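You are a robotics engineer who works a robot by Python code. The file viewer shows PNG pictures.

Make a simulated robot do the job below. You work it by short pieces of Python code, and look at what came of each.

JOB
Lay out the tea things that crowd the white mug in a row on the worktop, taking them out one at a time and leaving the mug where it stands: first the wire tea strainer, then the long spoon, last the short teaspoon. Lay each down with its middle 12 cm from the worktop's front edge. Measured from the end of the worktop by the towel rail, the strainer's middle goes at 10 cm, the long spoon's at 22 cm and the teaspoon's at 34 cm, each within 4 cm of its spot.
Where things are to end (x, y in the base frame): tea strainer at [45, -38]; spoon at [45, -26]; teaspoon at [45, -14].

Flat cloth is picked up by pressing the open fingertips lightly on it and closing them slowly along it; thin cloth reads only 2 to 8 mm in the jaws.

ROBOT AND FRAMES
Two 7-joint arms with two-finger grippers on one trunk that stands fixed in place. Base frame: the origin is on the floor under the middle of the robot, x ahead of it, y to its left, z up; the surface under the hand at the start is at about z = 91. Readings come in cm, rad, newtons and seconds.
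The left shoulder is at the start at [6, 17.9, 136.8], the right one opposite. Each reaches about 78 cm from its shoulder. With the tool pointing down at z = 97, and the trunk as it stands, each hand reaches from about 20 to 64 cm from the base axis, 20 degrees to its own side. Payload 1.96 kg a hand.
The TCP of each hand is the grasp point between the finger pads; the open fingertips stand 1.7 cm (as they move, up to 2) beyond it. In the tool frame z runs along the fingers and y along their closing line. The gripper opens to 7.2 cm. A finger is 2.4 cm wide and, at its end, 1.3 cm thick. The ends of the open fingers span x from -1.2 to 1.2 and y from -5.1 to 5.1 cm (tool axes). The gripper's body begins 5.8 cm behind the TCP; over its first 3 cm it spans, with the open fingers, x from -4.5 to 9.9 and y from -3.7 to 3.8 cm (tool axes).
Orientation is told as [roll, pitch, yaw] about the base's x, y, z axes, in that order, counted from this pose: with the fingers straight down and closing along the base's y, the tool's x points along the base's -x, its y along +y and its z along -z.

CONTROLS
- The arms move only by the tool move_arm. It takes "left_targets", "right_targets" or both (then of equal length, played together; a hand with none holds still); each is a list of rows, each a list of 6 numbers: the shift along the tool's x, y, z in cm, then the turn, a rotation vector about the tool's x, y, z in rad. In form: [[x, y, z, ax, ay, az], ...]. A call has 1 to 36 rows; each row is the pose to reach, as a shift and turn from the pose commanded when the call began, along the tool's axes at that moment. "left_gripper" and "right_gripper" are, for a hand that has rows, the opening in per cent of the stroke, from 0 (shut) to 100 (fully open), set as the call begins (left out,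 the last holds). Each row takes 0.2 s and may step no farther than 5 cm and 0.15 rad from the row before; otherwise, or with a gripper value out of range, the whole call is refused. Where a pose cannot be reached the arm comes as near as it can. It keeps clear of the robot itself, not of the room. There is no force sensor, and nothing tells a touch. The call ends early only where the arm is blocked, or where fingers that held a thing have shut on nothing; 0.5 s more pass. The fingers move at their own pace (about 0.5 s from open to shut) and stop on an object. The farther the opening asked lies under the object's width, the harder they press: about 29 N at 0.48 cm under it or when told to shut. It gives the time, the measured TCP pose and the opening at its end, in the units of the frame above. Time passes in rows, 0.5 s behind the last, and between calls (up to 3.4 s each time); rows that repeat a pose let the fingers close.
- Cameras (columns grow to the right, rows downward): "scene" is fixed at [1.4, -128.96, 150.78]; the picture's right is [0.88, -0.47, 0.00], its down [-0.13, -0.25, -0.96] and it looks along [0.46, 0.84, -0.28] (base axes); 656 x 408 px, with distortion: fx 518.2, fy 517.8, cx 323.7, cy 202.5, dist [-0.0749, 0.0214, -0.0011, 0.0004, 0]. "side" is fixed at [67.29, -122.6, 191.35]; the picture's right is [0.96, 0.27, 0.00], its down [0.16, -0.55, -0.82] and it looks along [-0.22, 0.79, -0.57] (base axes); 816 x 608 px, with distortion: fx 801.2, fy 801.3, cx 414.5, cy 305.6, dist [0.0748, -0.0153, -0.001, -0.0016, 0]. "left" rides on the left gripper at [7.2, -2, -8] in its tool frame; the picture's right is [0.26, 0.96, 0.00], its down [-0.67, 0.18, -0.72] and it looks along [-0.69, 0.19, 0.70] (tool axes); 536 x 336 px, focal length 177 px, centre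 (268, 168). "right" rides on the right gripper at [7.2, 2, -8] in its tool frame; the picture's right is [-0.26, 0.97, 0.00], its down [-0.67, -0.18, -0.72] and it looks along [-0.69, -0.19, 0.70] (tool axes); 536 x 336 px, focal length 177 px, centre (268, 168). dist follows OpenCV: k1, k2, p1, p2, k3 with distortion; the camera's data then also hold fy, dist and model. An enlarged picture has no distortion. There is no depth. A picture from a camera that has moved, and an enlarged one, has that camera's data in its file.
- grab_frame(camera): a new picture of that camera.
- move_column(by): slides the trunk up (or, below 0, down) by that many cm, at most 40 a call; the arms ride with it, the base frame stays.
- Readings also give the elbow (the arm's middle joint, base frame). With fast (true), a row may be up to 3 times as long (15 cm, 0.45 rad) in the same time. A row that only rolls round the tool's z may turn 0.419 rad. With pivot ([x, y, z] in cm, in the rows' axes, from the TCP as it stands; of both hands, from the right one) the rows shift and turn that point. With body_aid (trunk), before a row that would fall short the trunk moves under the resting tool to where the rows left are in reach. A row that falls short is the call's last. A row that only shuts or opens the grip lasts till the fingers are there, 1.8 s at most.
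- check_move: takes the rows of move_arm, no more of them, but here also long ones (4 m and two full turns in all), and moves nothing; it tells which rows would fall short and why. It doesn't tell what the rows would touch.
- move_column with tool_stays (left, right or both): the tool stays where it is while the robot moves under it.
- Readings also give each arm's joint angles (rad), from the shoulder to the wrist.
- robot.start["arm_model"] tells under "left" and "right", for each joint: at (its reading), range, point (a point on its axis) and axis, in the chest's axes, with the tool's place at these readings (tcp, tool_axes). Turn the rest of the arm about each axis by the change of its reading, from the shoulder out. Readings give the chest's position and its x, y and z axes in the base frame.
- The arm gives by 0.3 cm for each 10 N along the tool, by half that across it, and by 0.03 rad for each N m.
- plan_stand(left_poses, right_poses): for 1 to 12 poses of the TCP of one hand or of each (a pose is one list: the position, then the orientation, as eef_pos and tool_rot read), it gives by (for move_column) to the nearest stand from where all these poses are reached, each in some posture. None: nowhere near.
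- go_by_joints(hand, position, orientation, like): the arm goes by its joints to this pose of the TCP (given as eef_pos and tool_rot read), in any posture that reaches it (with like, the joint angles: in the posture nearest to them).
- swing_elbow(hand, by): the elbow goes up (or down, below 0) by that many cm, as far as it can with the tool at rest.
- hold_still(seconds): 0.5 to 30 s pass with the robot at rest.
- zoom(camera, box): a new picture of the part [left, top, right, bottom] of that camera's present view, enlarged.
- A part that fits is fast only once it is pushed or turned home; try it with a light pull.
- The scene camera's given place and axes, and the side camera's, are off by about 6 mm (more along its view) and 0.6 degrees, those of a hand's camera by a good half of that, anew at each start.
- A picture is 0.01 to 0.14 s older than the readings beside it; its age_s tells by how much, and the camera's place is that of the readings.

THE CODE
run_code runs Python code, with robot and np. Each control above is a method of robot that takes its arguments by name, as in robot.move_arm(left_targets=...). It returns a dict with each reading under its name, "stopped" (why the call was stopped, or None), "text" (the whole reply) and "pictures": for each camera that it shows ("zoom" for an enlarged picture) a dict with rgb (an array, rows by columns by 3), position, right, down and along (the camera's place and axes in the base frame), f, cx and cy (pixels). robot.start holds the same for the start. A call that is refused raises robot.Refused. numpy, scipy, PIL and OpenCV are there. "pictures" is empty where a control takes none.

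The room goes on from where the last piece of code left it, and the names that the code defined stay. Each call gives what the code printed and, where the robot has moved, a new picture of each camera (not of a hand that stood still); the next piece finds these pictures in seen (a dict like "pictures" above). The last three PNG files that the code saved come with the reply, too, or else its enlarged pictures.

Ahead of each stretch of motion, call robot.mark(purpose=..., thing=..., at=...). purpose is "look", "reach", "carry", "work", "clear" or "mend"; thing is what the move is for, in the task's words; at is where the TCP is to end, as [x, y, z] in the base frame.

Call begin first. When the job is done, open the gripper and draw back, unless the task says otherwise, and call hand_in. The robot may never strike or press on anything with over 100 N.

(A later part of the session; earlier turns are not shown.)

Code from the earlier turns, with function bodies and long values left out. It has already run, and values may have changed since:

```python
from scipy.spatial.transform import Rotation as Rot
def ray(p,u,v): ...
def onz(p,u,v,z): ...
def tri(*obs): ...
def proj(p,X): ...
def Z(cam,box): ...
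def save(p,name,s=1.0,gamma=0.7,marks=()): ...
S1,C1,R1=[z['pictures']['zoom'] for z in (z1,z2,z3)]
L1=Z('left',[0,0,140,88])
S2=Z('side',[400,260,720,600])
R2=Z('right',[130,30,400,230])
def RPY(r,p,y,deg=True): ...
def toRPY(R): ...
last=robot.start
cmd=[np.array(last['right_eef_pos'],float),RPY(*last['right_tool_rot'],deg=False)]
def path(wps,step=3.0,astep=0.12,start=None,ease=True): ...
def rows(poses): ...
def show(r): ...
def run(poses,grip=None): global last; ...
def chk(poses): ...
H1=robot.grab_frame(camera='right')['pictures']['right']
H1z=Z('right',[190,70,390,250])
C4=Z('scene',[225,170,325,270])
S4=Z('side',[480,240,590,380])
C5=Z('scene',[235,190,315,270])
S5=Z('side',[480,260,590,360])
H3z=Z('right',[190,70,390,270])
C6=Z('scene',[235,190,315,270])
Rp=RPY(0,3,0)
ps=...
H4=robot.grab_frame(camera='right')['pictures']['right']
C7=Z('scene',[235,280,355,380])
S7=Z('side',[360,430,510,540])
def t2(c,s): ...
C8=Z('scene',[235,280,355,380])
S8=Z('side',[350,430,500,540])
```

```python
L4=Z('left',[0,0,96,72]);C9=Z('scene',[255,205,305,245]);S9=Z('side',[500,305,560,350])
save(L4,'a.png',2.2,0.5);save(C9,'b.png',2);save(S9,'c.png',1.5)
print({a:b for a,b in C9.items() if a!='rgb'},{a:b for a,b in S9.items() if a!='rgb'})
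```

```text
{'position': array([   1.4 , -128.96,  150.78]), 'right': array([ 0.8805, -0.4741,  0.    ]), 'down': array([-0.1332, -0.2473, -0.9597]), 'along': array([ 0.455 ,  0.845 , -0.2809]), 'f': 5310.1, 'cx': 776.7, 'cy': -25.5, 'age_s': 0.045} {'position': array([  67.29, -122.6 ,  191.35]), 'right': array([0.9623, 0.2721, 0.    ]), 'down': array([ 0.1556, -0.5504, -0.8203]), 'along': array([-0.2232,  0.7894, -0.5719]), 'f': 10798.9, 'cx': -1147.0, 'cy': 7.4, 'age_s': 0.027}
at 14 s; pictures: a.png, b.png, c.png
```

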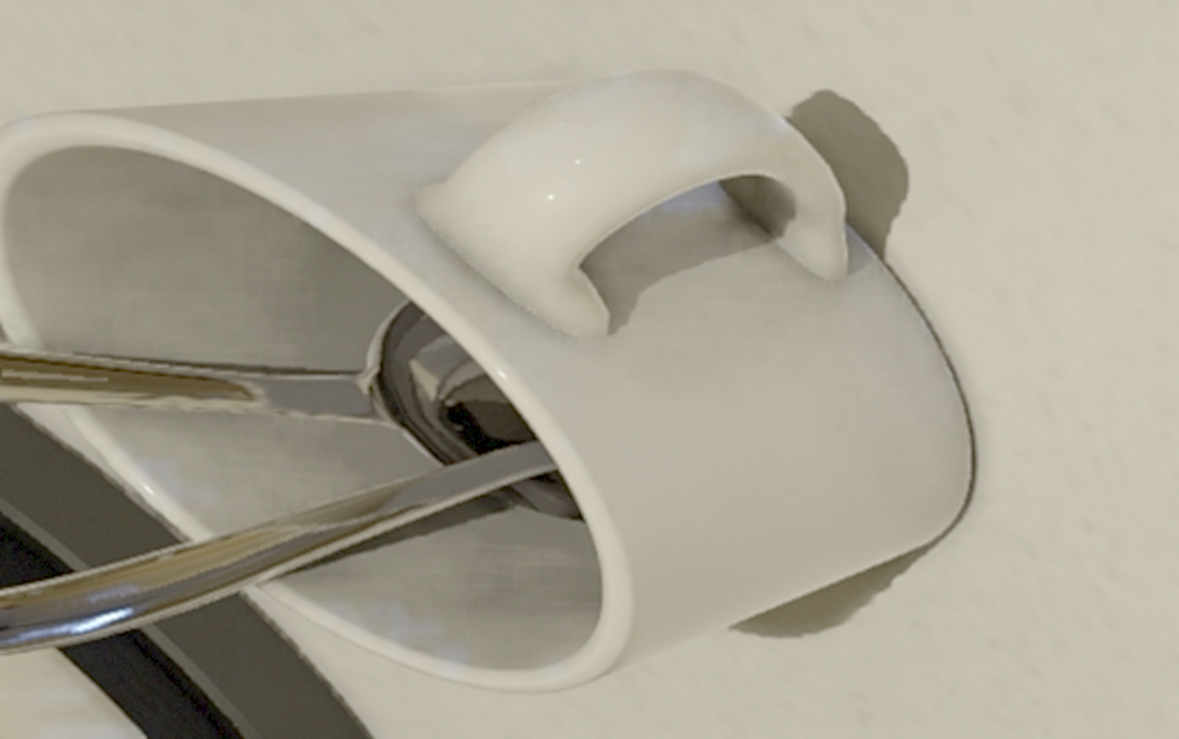

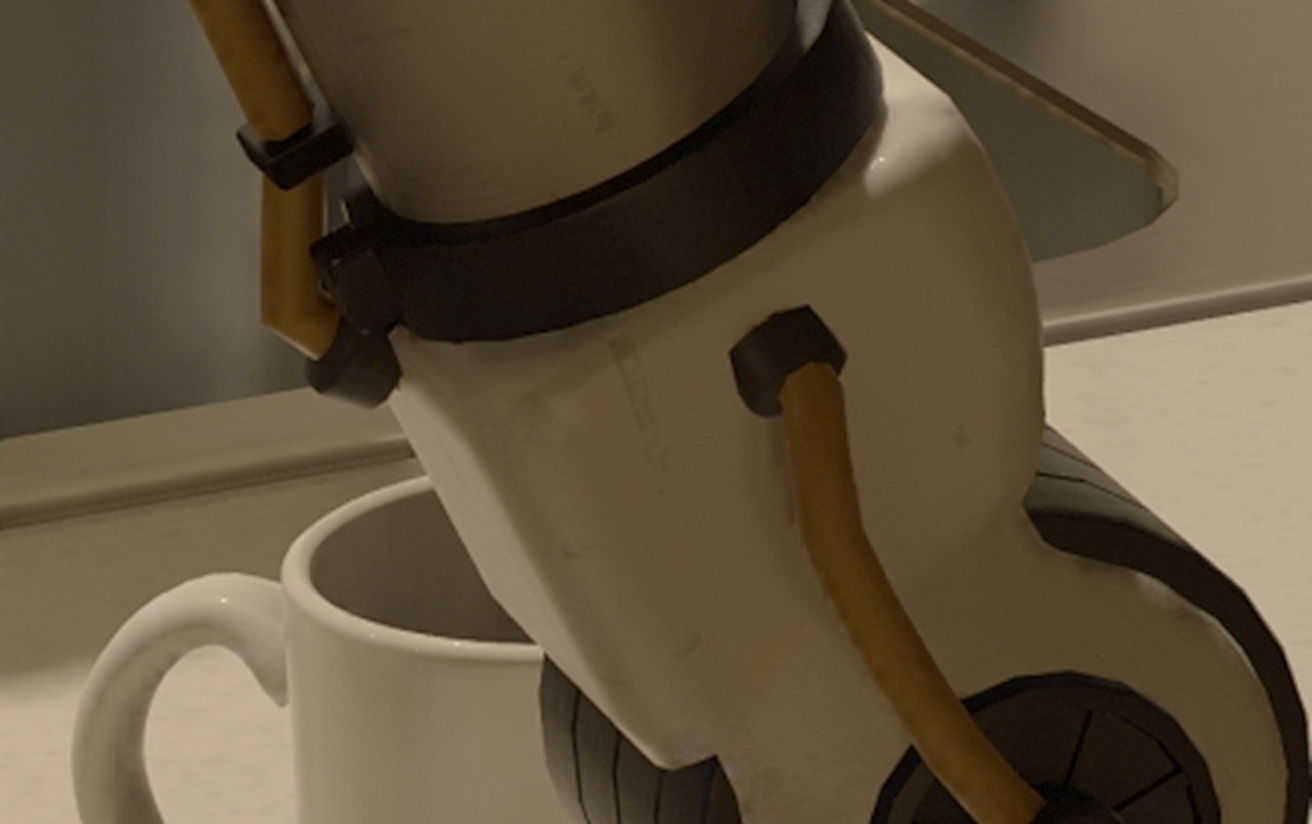

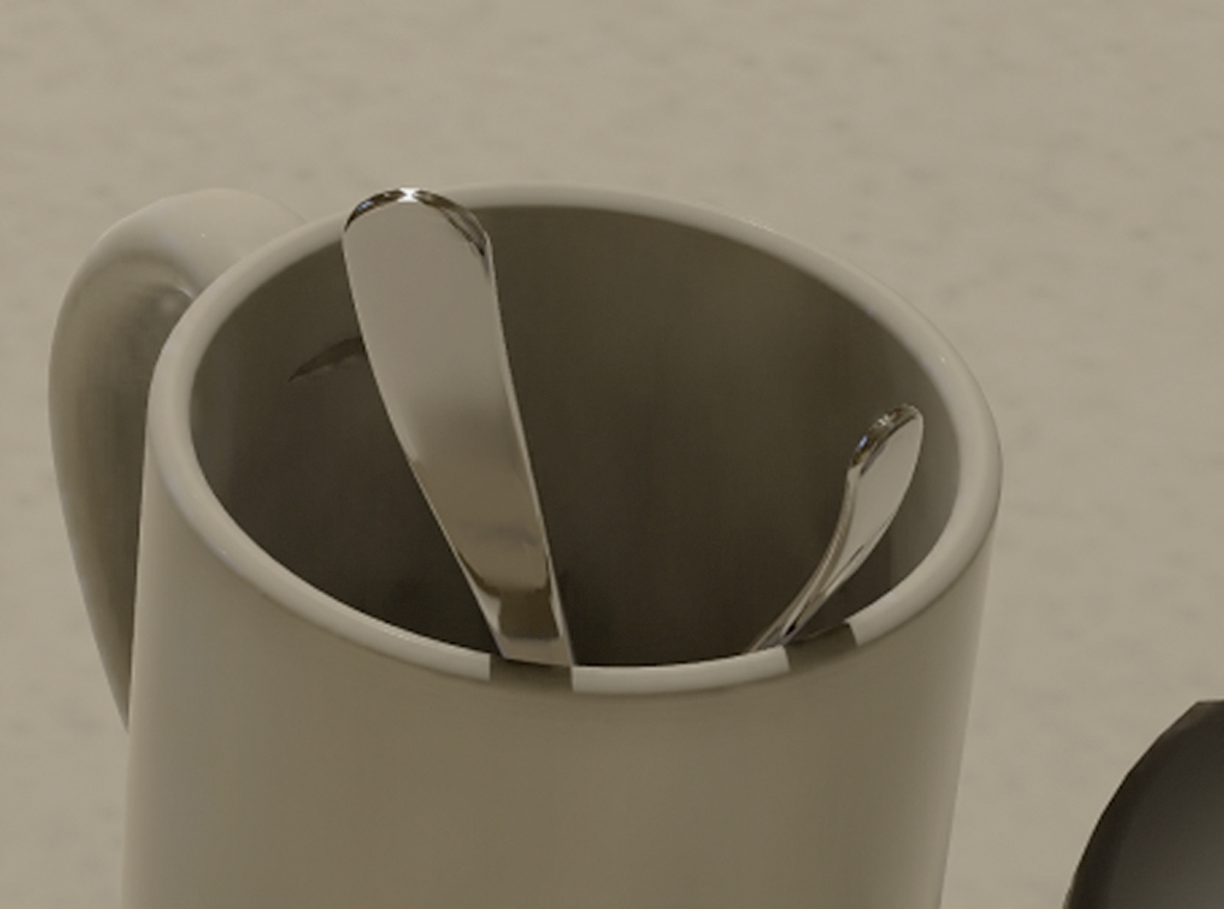

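```python
from scipy.optimize import least_squares
T1=(np.array([54.54,7.76,106.44]),RPY(0.005,-0.002,-1.525,False))
T2=(np.array([53.93,7.49,100.87]),RPY(0.004,-0.006,-1.525,False))
T3=(np.array([54.0,7.41,108.03]),RPY(0.004,-0.006,-1.525,False))
T4=(np.array([41.56,-37.93,95.93]),RPY(0.002,0.053,-0.001,False))
T5=(np.array([41.77,-37.82,94.01]),RPY(0.001,0.051,-0.005,False))
def fix(p,e):
    M=np.array([p['right'],p['down'],p['along']]).T
    M2=M@Rot.from_rotvec(e[3:]).as_matrix()
    q=dict(p);q['position']=np.array(p['position'])+M@e[:3];q['right'],q['down'],q['along']=M2.T
    return q
pts={
'tip':[('l',L1,486,206),('r',R1,428,119),('r',H1,238,17),('s',S1,415,68)],
'ra':[('l',L1,185,145),('r',R1,268.5,176.5),('r',H1z,221,157.5)],
'rb':[('l',L1,215,196.5),('r',R1,264,203.5),('r',H1z,258,148)],
'ka':[('l',L1,247.5,162),('r',R1,299,167),('r',H1z,218,124),('s',S1,385,148)],
'kb':[('l',L1,263.5,193),('r',R1,291,187),('r',H1z,241.5,116.5),('s',S1,423,151)],
'hook':[('c',C1,347,143),('r',R1,138,248),('r',H1z,271,265),('s',S1,397,262)],
'tea':[('c',C1,413,113.5),('r',R1,136.5,301),('s',S9,890/1.5,410/1.5)],
'corner':[('c',C7,231.5,371),('r',H4,64.3,34),('r',R2,77,63.5),('s',S2,2,485)],
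'tip2':[('c',C7,190,218),('s',S7,24,257),('r',H4,231,22)],
'hook2':[('c',C7,496,69),('s',S7,950/1.5,425/1.5)],
'root2':[('c',C7,376,141),('s',S7,529/1.5,445/1.5),('r',H4,267,200.5)],
'long':[('c',C6,375,117),('s',S9,408/1.5,188/1.5)],
}
piv=[('r',H3z,233/2,597/2,T3,1,-1),('r',H3z,672/2,550/2,T3,1,1),('s',S4,533/1.5,110/1.5,T1,-1,-1),('s',S4,705/1.5,131/1.5,T1,-1,1),('c',C4,246,85,T1,-1,-1),('c',C5,340/1.5,153/1.5,T2,-1,-1),('s',S5,361/1.2,160/1.2,T2,-1,-1),('s',S5,555/1.2,185/1.2,T2,-1,1),('c',C7,313,80,T4,1,-1),('c',C8,318.5,111,T5,1,-1)]
cams='lrsc'
def ba():
    names=list(pts)
    x0=np.r_[np.zeros(24),[1,2.3,-5],np.concatenate([tri(*[o[1:] for o in pts[n]])[0] for n in names])]
    def res(x):
        E={c:x[6*i:6*i+6] for i,c in enumerate(cams)};out=[]
        for c in cams:
            k=0.55 if c in 'lr' else 1
            out+=list(E[c][:3]/(0.6*k))+list(E[c][3:]/(0.0105*k))
        def rr(c,p,u,v,X):
            o,d=ray(fix(p,E[c]),u,v);return list(np.cross(X-o,d)/0.07)
        for i,n in enumerate(names):
            for c,p,u,v in pts[n]: out+=rr(c,p,u,v,x[27+3*i:30+3*i])
        for c,p,u,v,T,a,b in piv: out+=rr(c,p,u,v,T[0]+T[1]@(x[24:27]*[a,b,1]))
        return np.array(out)
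    s=least_squares(res,x0,loss='soft_l1')
    print('rms',np.sqrt((s.fun[24:]**2).mean())*.07,'max',abs(s.fun[24:]).max()*.07,'piv',s.x[24:27].round(2))
    for i,n in enumerate(names): print(n,s.x[27+3*i:30+3*i].round(2))
    return {c:s.x[6*i:6*i+6] for i,c in enumerate(cams)}
E=ba();print({c:e.round(3) for c,e in E.items()})
def F(c,p): return fix(p,E[c])
print('table',tri((F('c',C7),551,193.5),(F('s',S7),968/1.5,803/1.5)))
# mug rim centreline
rim=[(F('s',S9),u/1.5,v/1.5) for u,v in [(170,410),(545,194),(980,470),(630,681),(300,605),(240,280),(850,280),(900,608)]]+[(F('l',L4),u/2.2,v/2.2) for u,v in [(80,130),(300,205),(500,372),(615,590),(530,680),(330,615),(150,490)]]+[(F('c',C6),u/2,v/2) for u,v in [(530,432),(640,478),(680,383)]]
def rres(x): return [np.linalg.norm(onz(p,u,v,x[2])[:2]-x[:2])-x[3] for p,u,v in rim]
s=least_squares(rres,[54.7,0,100.6,3.9]);print('mug',s.x.round(2),np.round(s.fun,2));mug=s.x
```

```text
rms 0.07102195430367855 max 0.5363736208682255 piv [ 0.97  2.5  -5.48]
tip [53.76 13.96 98.49]
ra [ 53.41   3.83 101.45]
rb [ 55.36   4.03 101.44]
ka [ 53.65   5.66 100.91]
kb [ 54.9    5.72 100.9 ]
hook [ 54.98  -3.88 103.56]
tea [ 58.2   -3.99 104.71]
corner [ 32.89 -47.87  91.52]
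tip2 [ 34.89 -37.81  93.83]
hook2 [ 53.19 -37.73  97.88]
root2 [ 45.24 -38.81  96.14]
long [ 54.18  -8.1  109.21]
{'l': array([-0.017, -0.091, -0.017,  0.001, -0.   ,  0.001]), 'r': array([-0.004,  0.12 , -0.001,  0.001,  0.009, -0.005]), 's': array([-0.162,  0.528, -0.153, -0.001,  0.002,  0.003]), 'c': array([-1.314, -0.212,  0.346, -0.004,  0.008,  0.   ])}
table (array([ 54.59, -41.36,  91.68]), [0.06, 0.06])
mug [5.4960e+01 7.0000e-02 1.0102e+02 3.7700e+00] [-0.02 -0.01  0.01  0.13  0.17 -0.05 -0.03  0.11  0.04  0.08  0.04 -0.04
 -0.11 -0.25 -0.08 -0.23 -0.06  0.31]
at 14 s; pictures: none, as the robot has not moved
```

```python
Rs=RPY(0,25,87)
wp=[([41.9,-37.8,99.5],Rp,2.5),([45,-23,111],RPY(0,13,40)),([52.5,-6,114.5],RPY(0,24,82)),([54.6,-4.3,112],Rs)]
chk(path(wp,step=3.5)+[(np.array([54.4,-6.7,106.6]),Rs)])
r=run([(np.array([41.95,-38,93.78]),Rp)])
robot.mark(purpose='clear',thing='wire tea strainer',at=[41.9,-37.8,99.5])
r=run([tuple(cmd)],48)
robot.mark(purpose='reach',thing='long spoon',at=[54.4,-6.5,107])
r=run(path(wp,step=3.5))
H5=robot.grab_frame(camera='right')['pictures']['right']
H5z=Z('right',[195,70,355,230])
C10=Z('scene',[245,180,325,260]);S10=Z('side',[480,270,580,360])
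save(C10,'a.png',2);save(S10,'b.png',1.5);save(H5z,'c.png',2.4)
```

```text
right hand would fall short: row 14, 15, 16, 17, 18 (row 14: joint 6 at its end (1 is at the shoulder); short by 3.3 cm and 0.122 rad; another posture of the arm reaches the last pose; with body_aid the robot looks for a place from which the rows are in reach)
{'stopped': None, 't': 14.5, 'right_eef_pos': [41.83, -37.9, 93.88], 'right_tool_rot': [0.001, 0.051, -0.005], 'right_gripper_width': 1.81, 'right_joint angles': [0.695, 1.328, 0.237, 1.457, -0.592, 0.476, -0.086], 'right_elbow': [27.39, -34.31, 140.1], 'chest position': [0.18, 0.01, 136.77]}
cmd [ 41.95 -38.    93.78] [0.    0.052 0.   ]
{'stopped': None, 't': 15.5, 'right_eef_pos': [41.74, -37.97, 93.82], 'right_tool_rot': [0.001, 0.051, -0.005], 'right_gripper_width': 3.41, 'right_joint angles': [0.71, 1.328, 0.257, 1.461, -0.632, 0.483, -0.061], 'right_elbow': [27.19, -34.64, 139.79], 'chest position': [0.32, 0.04, 136.57]}
cmd [ 41.95 -38.    93.78] [0.    0.052 0.   ]
{'stopped': None, 't': 19.4, 'right_eef_pos': [49.17, -11.72, 113.87], 'right_tool_rot': [-0.024, 0.339, 1.126], 'right_gripper_width': 3.41, 'right_joint angles': [-0.552, 0.894, -0.401, 1.534, 0.044, 0.958, -0.902], 'right_elbow': [26.41, -7.04, 151.25], 'chest position': [0.31, 0.18, 136.75]}
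cmd [ 54.6  -4.3 112. ] [0.    0.436 1.518]
at 19 s; pictures: scene, right, side, a.png, b.png, c.png
```

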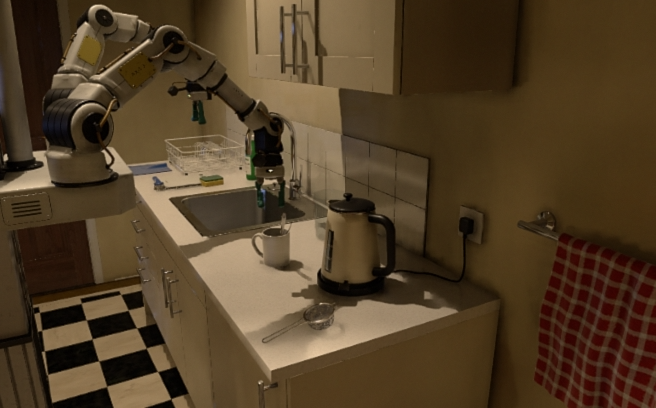

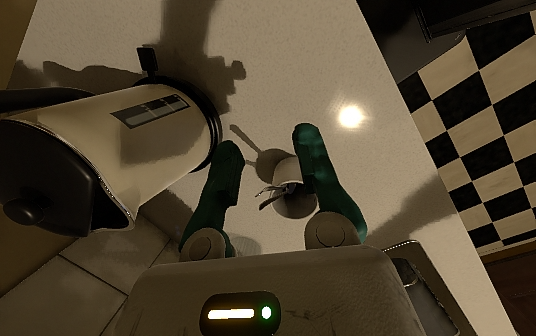

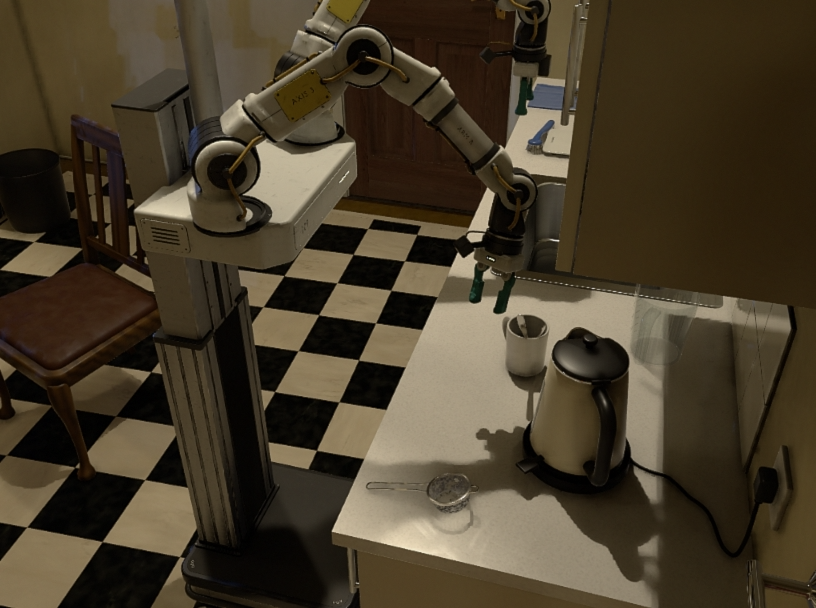

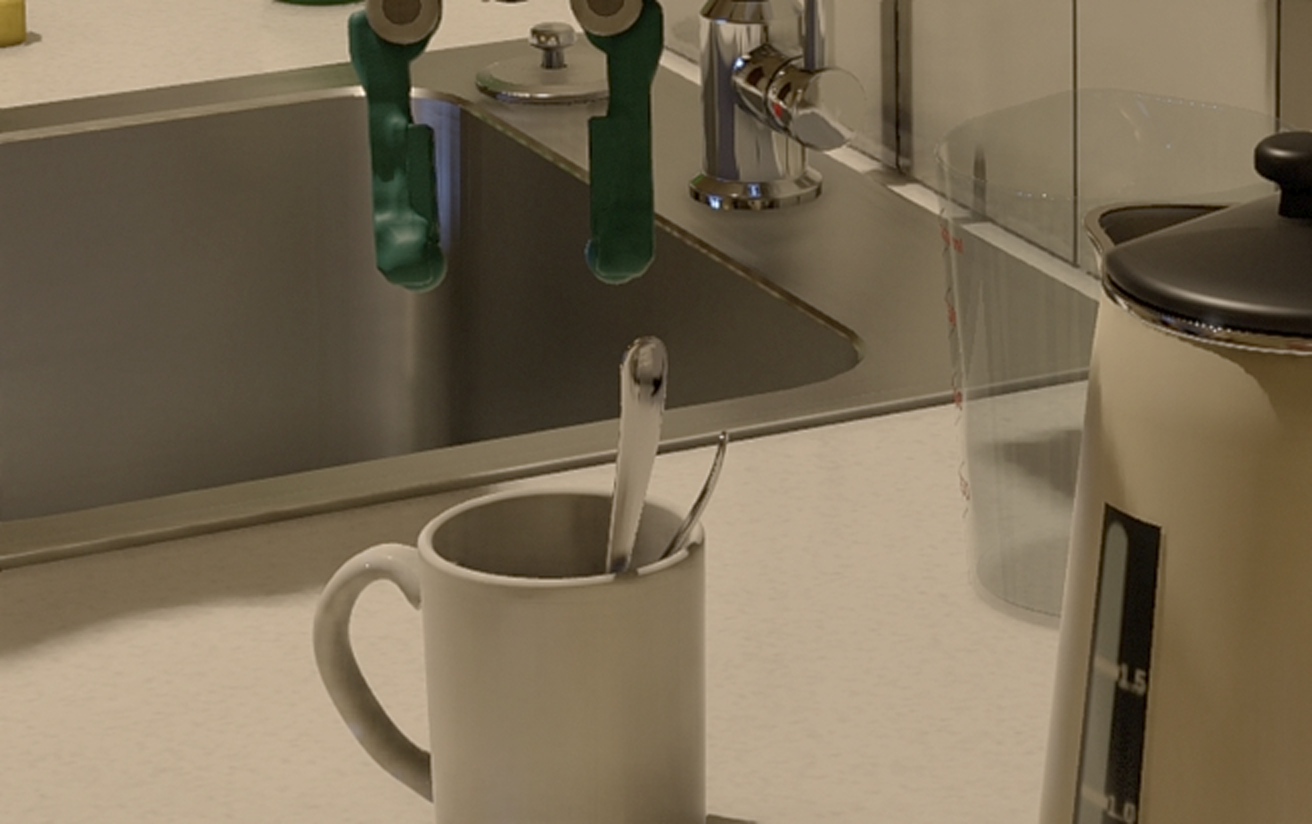

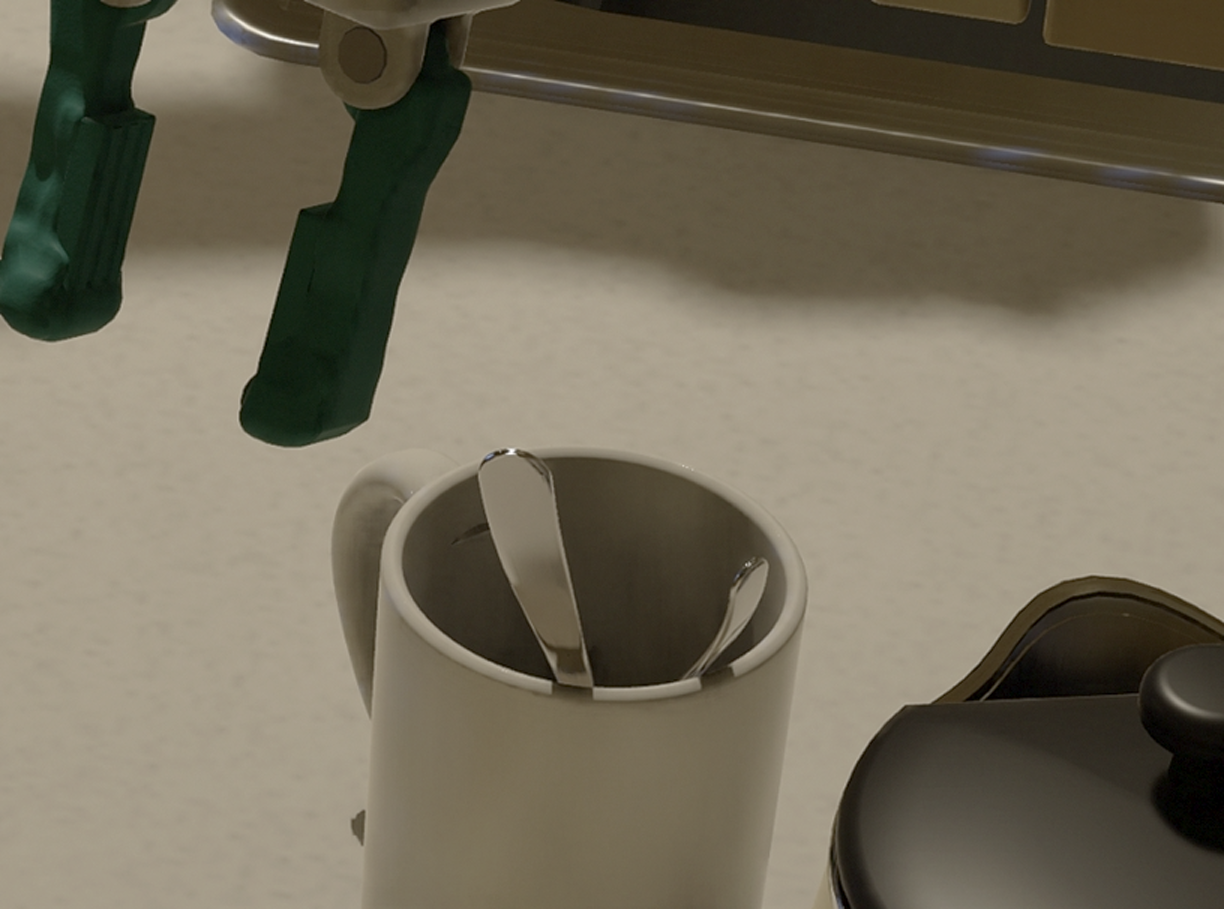

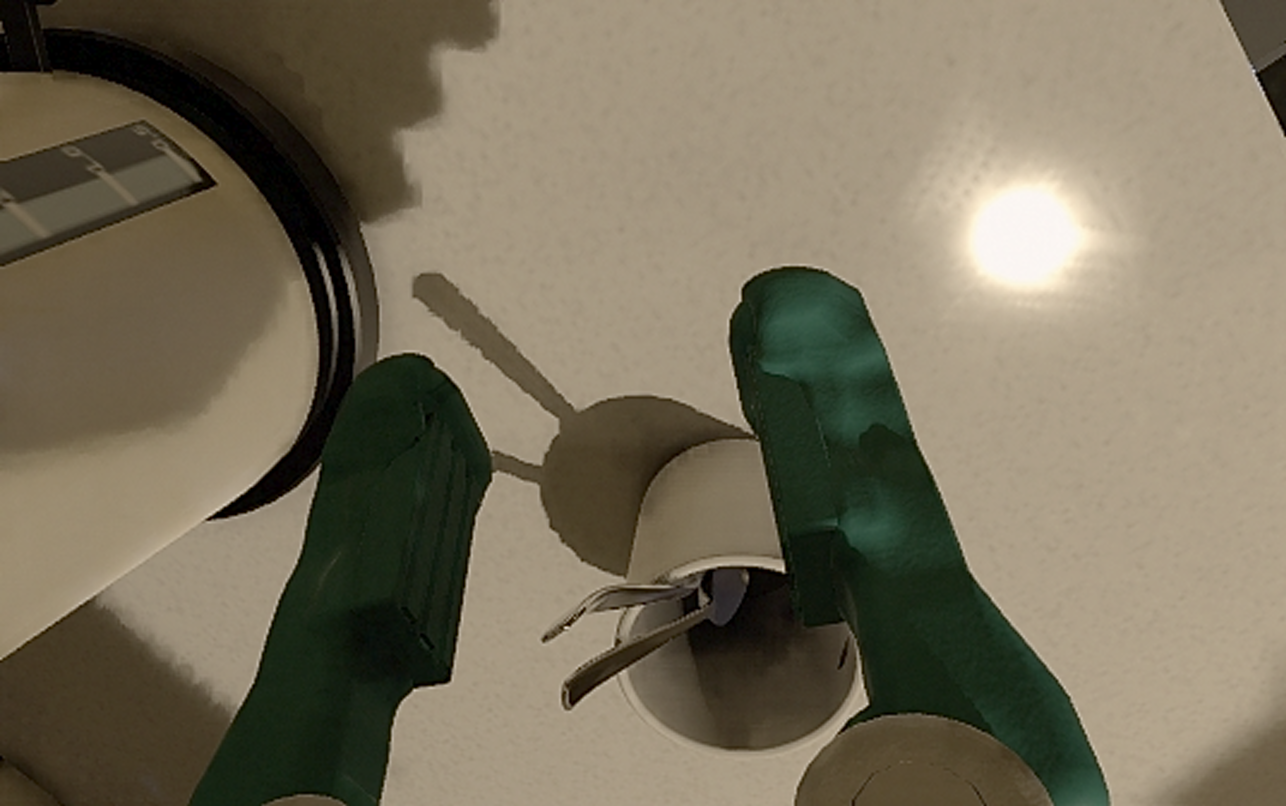

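```python
print(r['text'])
cmd[0],cmd[1]=np.array(last['right_eef_pos']),RPY(*last['right_tool_rot'],deg=False)
H5y=Z('right',[245,165,325,221]);save(H5y,'a.png',2.4,0.45)
L5=Z('left',[0,15,70,70]);save(L5,'b.png',2.4,0.6)
C11=Z('scene',[262,207,302,240]);save(C11,'c.png',2)
```

```text
t: 19.4
left_eef_pos: [45.49, 39.31, 129.47]
left_tool_rot: [-0.001, 0.001, 0.001]
left_gripper_width: 7.21
left_joint angles: [1.051, 0.572, 0.738, 1.578, 2.731, -1.152, 2.918]
left_elbow: [16.12, 31.38, 157.85]
right_eef_pos: [49.17, -11.72, 113.87]
right_tool_rot: [-0.024, 0.339, 1.126]
right_gripper_width: 3.41
right_joint angles: [-0.552, 0.894, -0.401, 1.534, 0.044, 0.958, -0.902]
right_elbow: [26.41, -7.04, 151.25]
right hand out of reach, approached as far as the arm can: row 13 (row 13: joint 6 at its end (1 is at the shoulder); short by 0.5 cm and 0.017 rad)
right joints allow a turn about the tool's z of: [4.014, -2.269]
trunk travel left (down, up): [-91.3, 7.7]
chest position: [0.31, 0.18, 136.75]
chest axes: [[1.0, 0.0, -0.0021], [0.0, 1.0, -0.0009], [0.0021, 0.0009, 1.0]]
at 19 s; pictures: a.png, b.png, c.png
```

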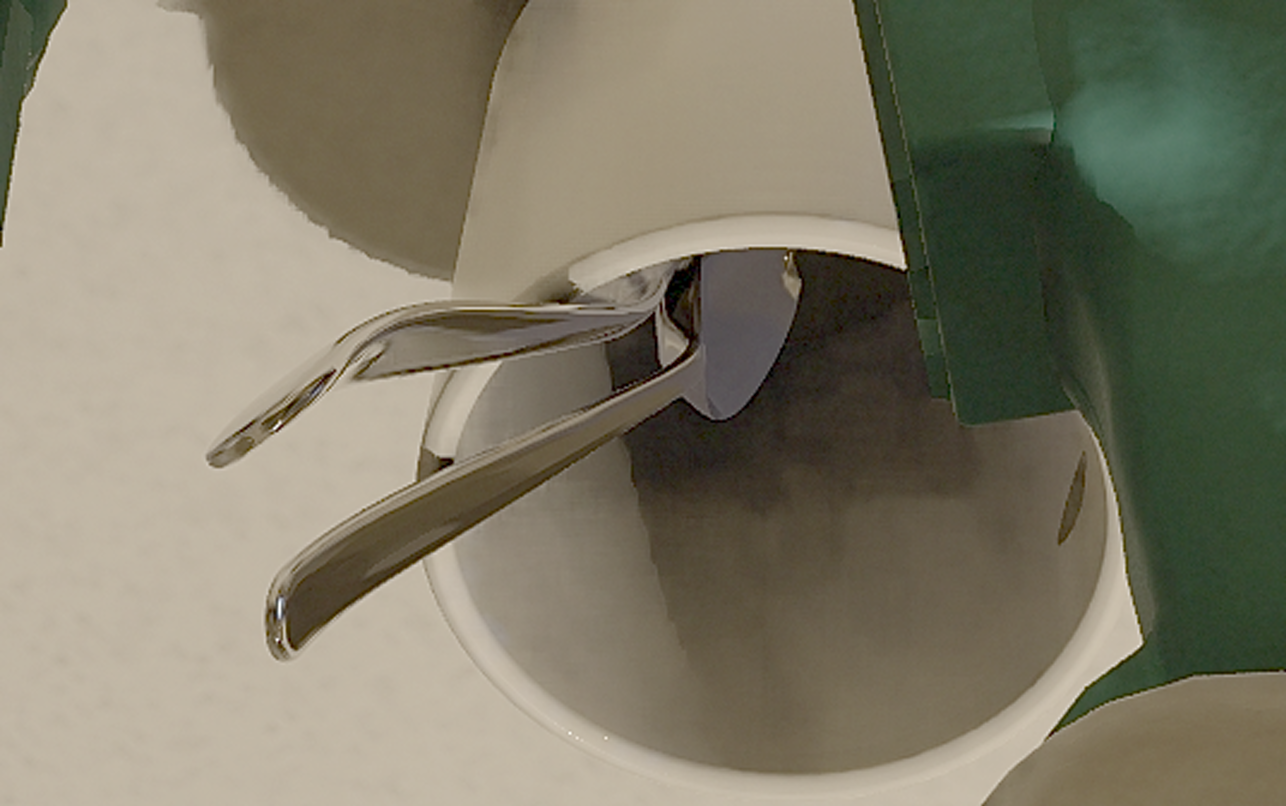

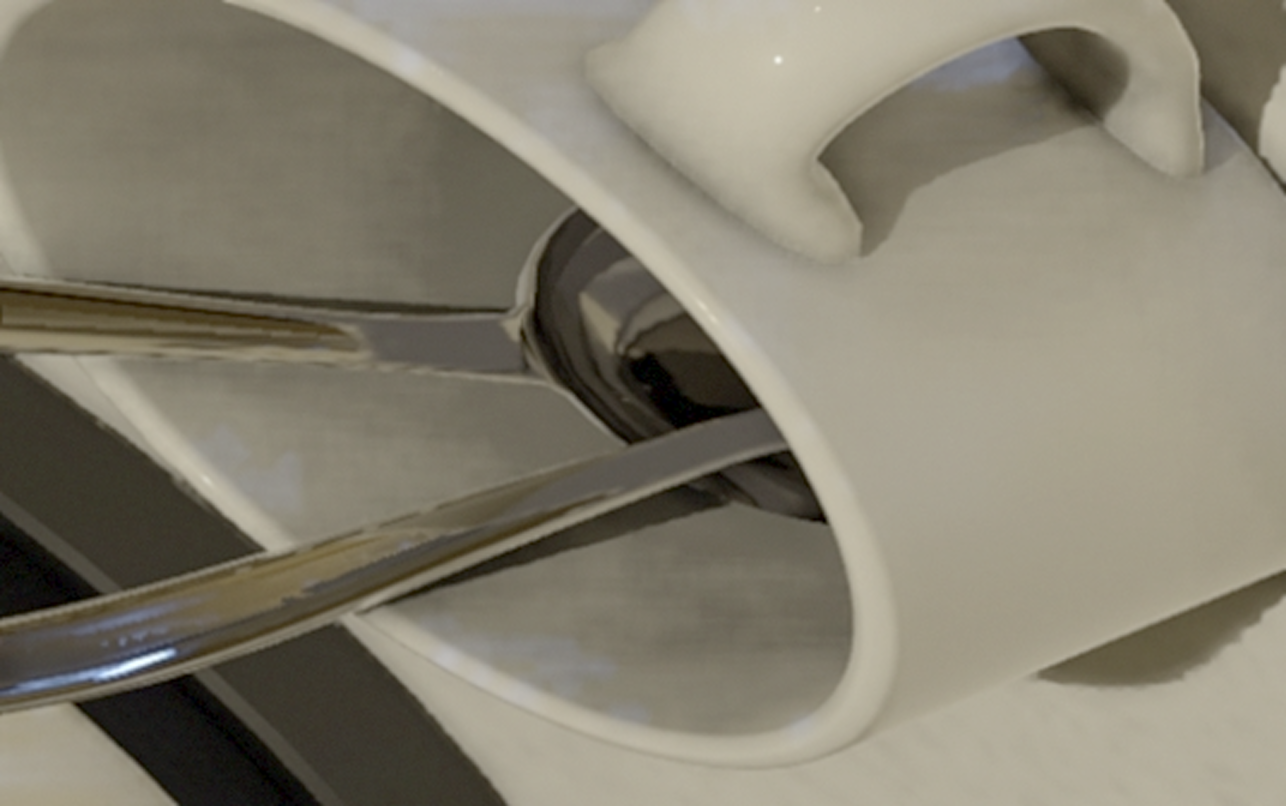

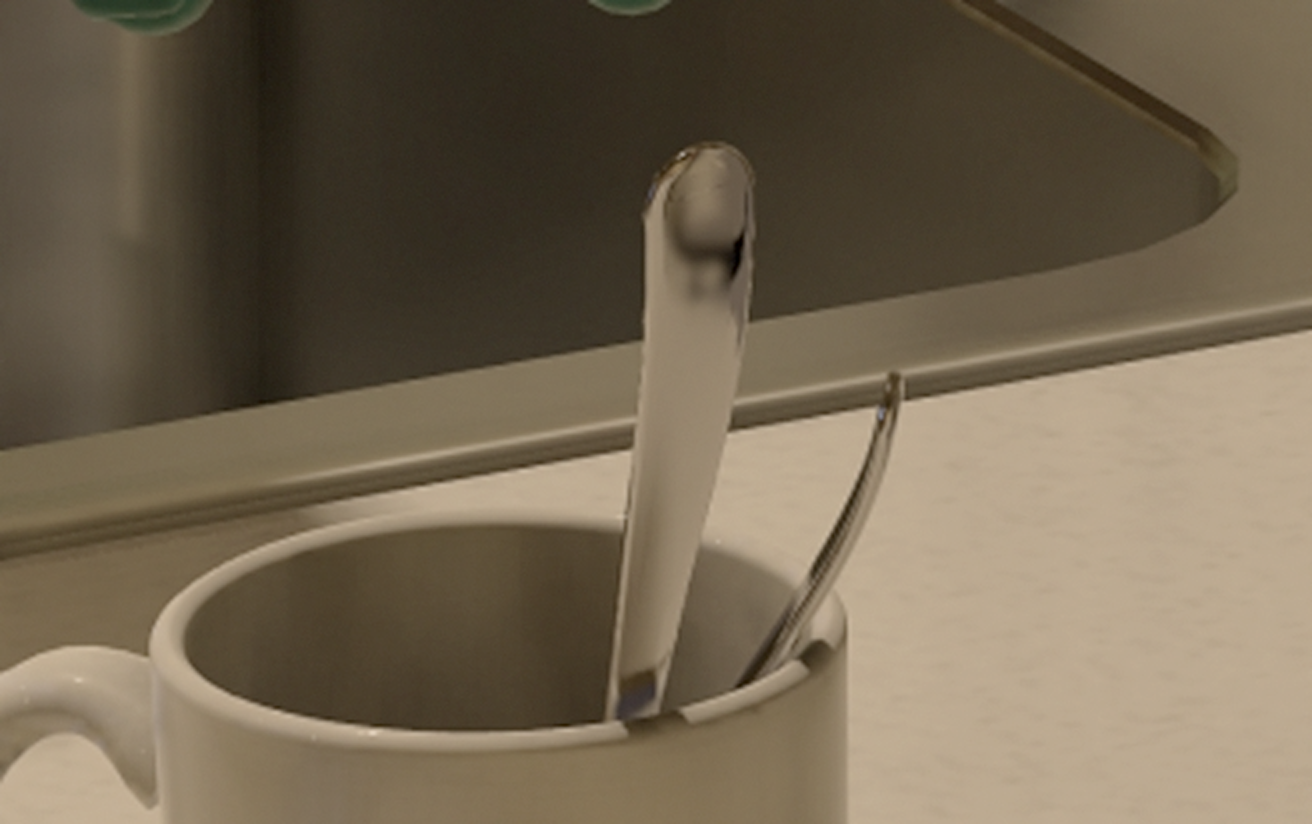

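```python
h,l,c,sd=F('r',H5y),F('l',L5),F('c',C11),F('s',S9)
print(h['position'],proj(h,[54.18,-8.1,109.21])*2.4,proj(h,[58.2,-3.99,104.71])*2.4)
print('long tip',tri((h,255/2.4,435/2.4),(c,355,71.5),(sd,272,125.5)),'tea tip',tri((h,277/2.4,612/2.4),(c,446.5,186.5),(sd,890/1.5,410/1.5)))
print('long neck',tri((h,650/2.4,318/2.4),(l,520/2.4,345/2.4)))
def sc(p,k,uvs): return [ray(p,u/k,v/k) for u,v in uvs]
def fitcurve(rs,zr,x0,deg=2):
    zs=np.linspace(*zr,400)
    def cur(x): return np.c_[np.polyval(x[:deg+1],(zs-101)/5),np.polyval(x[deg+1:],(zs-101)/5),zs]
    def res(x):
        C=cur(x);T=np.gradient(C,axis=0);out=[]
        for o,d in rs:
            i=np.argmin(np.linalg.norm(np.cross(C-o,d),axis=1));n=np.cross(T[i],d);out.append((C[i]-o)@n/np.linalg.norm(n))
        return out
    s=least_squares(res,x0);print(np.round(s.fun,2));return cur(s.x)
rl=sc(h,2.4,[(255,435),(390,345),(480,335),(570,326),(645,318)])+sc(l,2.4,[(5,314),(200,326),(400,340),(510,345)])+sc(c,2,[(710,143),(699,220),(693,320),(680,450),(660,600),(638,710)])+sc(sd,1.5,[(408,188),(420,260),(448,380),(492,520),(535,655)])
CL=fitcurve(rl,(95,109.3),[0,0,-.4,54.9,0,0,-3,-3.3],3);print(CL[::28].round(2))
rt=sc(h,2.4,[(277,612),(350,562),(450,500),(570,435),(680,380)])+sc(l,2.4,[(5,668),(200,618),(400,555),(600,480),(765,432)])+sc(c,2,[(894,374),(872,465),(830,565),(790,635),(760,675)])+sc(sd,1.5,[(890,412),(878,490),(835,575),(775,645)])
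CT=fitcurve(rt,(94.5,104.7),[0,2,57,0,-1.5,-2.6]);print(CT[::39].round(2))
AM=robot.start['arm_model']
def fk(q,side='right',cz=136.75):
    m=AM[side];R=np.eye(3);t=np.zeros(3);pp=[]
    for i in range(7):
        a=np.array(m['axis'][i]);a/=np.linalg.norm(a);p=np.array(m['point'][i]);pp.append(R@p+t)
        Ri=Rot.from_rotvec(a*(q[i]-m['at'][i])).as_matrix()
        t=t+R@(p-Ri@p);R=R@Ri
    ch=np.array([.25,.15,cz])
    return R@np.array(m['tcp'])+t+ch,R@np.array(m['tool_axes']).T,np.array(pp)+ch
def ik(p,R,q0,side='right',cz=136.75,w=0.02):
    q0=np.array(q0)
    def res(q):
        a,b,_=fk(q,side,cz);return np.r_[(a-p)/10,Rot.from_matrix(b@R.T).as_rotvec(),w*(q-q0)]
    s=least_squares(res,q0);return s.x,np.linalg.norm(s.fun[:6])
q=last['right_joint angles'];print(fk(q)[0],toRPY(fk(q)[1]))
for cz in (136.75,144):
  for tilt in (0,6,12,18):
    print(cz,tilt,[ik(np.array(p),RPY(0,tilt,87),q,cz=cz)[0].round(2) for p in ([54.4,-6.7,106.6],[53,-10.5,117])])
```

```text
[ 45.43588091 -14.55685405 123.91577194] [225.12 407.04] [262.8  622.08]
long tip (array([ 54.23,  -7.83, 109.1 ]), [0.08, 0.12, 0.1]) tea tip (array([ 58.16,  -3.97, 104.69]), [0.12, 0.1, 0.03])
long neck (array([55.36, -1.49, 98.46]), [0.18, 0.18])
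[-0.11 -0.07 -0.17 -0.14 -0.04  0.16  0.13  0.03 -0.03  0.12  0.05  0.05
  0.03  0.09  0.2  -0.08 -0.08 -0.09 -0.08 -0.03]
[[ 54.11   2.36  95.  ]
 [ 54.5    1.28  96.  ]
 [ 54.78   0.25  97.01]
 [ 54.98  -0.72  98.01]
 [ 55.1   -1.63  99.01]
 [ 55.15  -2.48 100.02]
 [ 55.15  -3.28 101.02]
 [ 55.09  -4.02 102.02]
 [ 55.    -4.71 103.03]
 [ 54.89  -5.35 104.03]
 [ 54.75  -5.94 105.04]
 [ 54.6   -6.49 106.04]
 [ 54.46  -6.98 107.04]
 [ 54.33  -7.44 108.05]
 [ 54.22  -7.85 109.05]]
[-0.05 -0.16 -0.19 -0.12  0.05  0.12  0.12  0.12  0.11 -0.07  0.05  0.1
  0.11  0.11  0.08 -0.03  0.04  0.03  0.01]
[[ 53.58   2.89  94.5 ]
 [ 54.37   1.91  95.5 ]
 [ 55.09   1.    96.49]
 [ 55.73   0.16  97.49]
 [ 56.3   -0.62  98.49]
 [ 56.8   -1.33  99.48]
 [ 57.23  -1.98 100.48]
 [ 57.58  -2.57 101.48]
 [ 57.85  -3.09 102.48]
 [ 58.06  -3.54 103.47]
 [ 58.19  -3.93 104.47]]
[ 48.94699129 -11.74133049 114.05830898] [-0.02784773  0.33617674  1.12879819]
136.75 0 [array([-0.29,  1.11, -0.1 ,  1.28,  0.14,  0.76, -1.37]), array([-0.28,  0.79, -0.17,  1.5 ,  0.16,  0.87, -1.47])]
136.75 6 [array([-0.38,  1.14, -0.18,  1.24,  0.09,  0.81, -1.28]), array([-0.36,  0.81, -0.23,  1.47,  0.08,  0.9 , -1.38])]
136.75 12 [array([-0.45,  1.17, -0.24,  1.19,  0.04,  0.87, -1.2 ]), array([-0.43,  0.84, -0.29,  1.44,  0.02,  0.94, -1.29])]
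136.75 18 [array([-0.51,  1.22, -0.3 ,  1.13, -0.01,  0.94, -1.13]), array([-0.5 ,  0.88, -0.34,  1.4 , -0.05,  0.99, -1.22])]
144 0 [array([-0.28,  1.32, -0.08,  1.13,  0.12,  0.69, -1.36]), array([-0.23,  0.96, -0.11,  1.46,  0.14,  0.73, -1.45])]
144 6 [array([-0.36,  1.35, -0.16,  1.08,  0.08,  0.75, -1.26]), array([-0.32,  0.98, -0.18,  1.43,  0.07,  0.77, -1.35])]
144 12 [array([-0.43,  1.39, -0.23,  1.02,  0.05,  0.82, -1.18]), array([-0.41,  1.01, -0.25,  1.39,  0.02,  0.82, -1.27])]
144 18 [array([-0.48,  1.45, -0.29,  0.95,  0.01,  0.9 , -1.1 ]), array([-0.48,  1.05, -0.31,  1.35, -0.03,  0.87, -1.19])]
at 19 s; pictures: none, as the robot has not moved
```

```python
def ok(poses):
    t=robot.check_move(right_targets=rows(poses))['text'];print(t);return t.startswith('every row')
Rs=RPY(0,13,87)
ps=path([([53,-7.3,113.3],RPY(0,13.5,81)),([54.55,-5.5,111.6],Rs)],step=2.5)
G=np.array([54.56,-6.4,107.2])
if ok(ps+[(G,Rs),(G+[-1.1,-2.4,5.5],Rs),(G+[-1.3,-4.8,9.5],RPY(0,11,87)),(G+[-2,-8,11.5],RPY(0,6,87))]):
    r=run(ps)
    H6=robot.grab_frame(camera='right')['pictures']['right']
    H6z=Z('right',[215,105,335,225])
    C12=Z('scene',[255,195,315,245]);S12=Z('side',[490,280,570,350])
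    save(C12,'a.png',2);save(S12,'b.png',1.5);save(H6z,'c.png',2.4,0.5)
```

```text
every row is in reach
{'stopped': None, 't': 21.3, 'right_eef_pos': [54.29, -5.63, 111.78], 'right_tool_rot': [-0.004, 0.223, 1.52], 'right_gripper_width': 3.41, 'right_joint angles': [-0.483, 1.037, -0.253, 1.26, 0.012, 0.941, -1.185], 'right_elbow': [28.59, -6.79, 147.75], 'chest position': [0.34, 0.23, 136.75]}
cmd [ 54.55  -5.5  111.6 ] [0.    0.227 1.518]
at 21 s; pictures: scene, right, side, a.png, b.png, c.png
```

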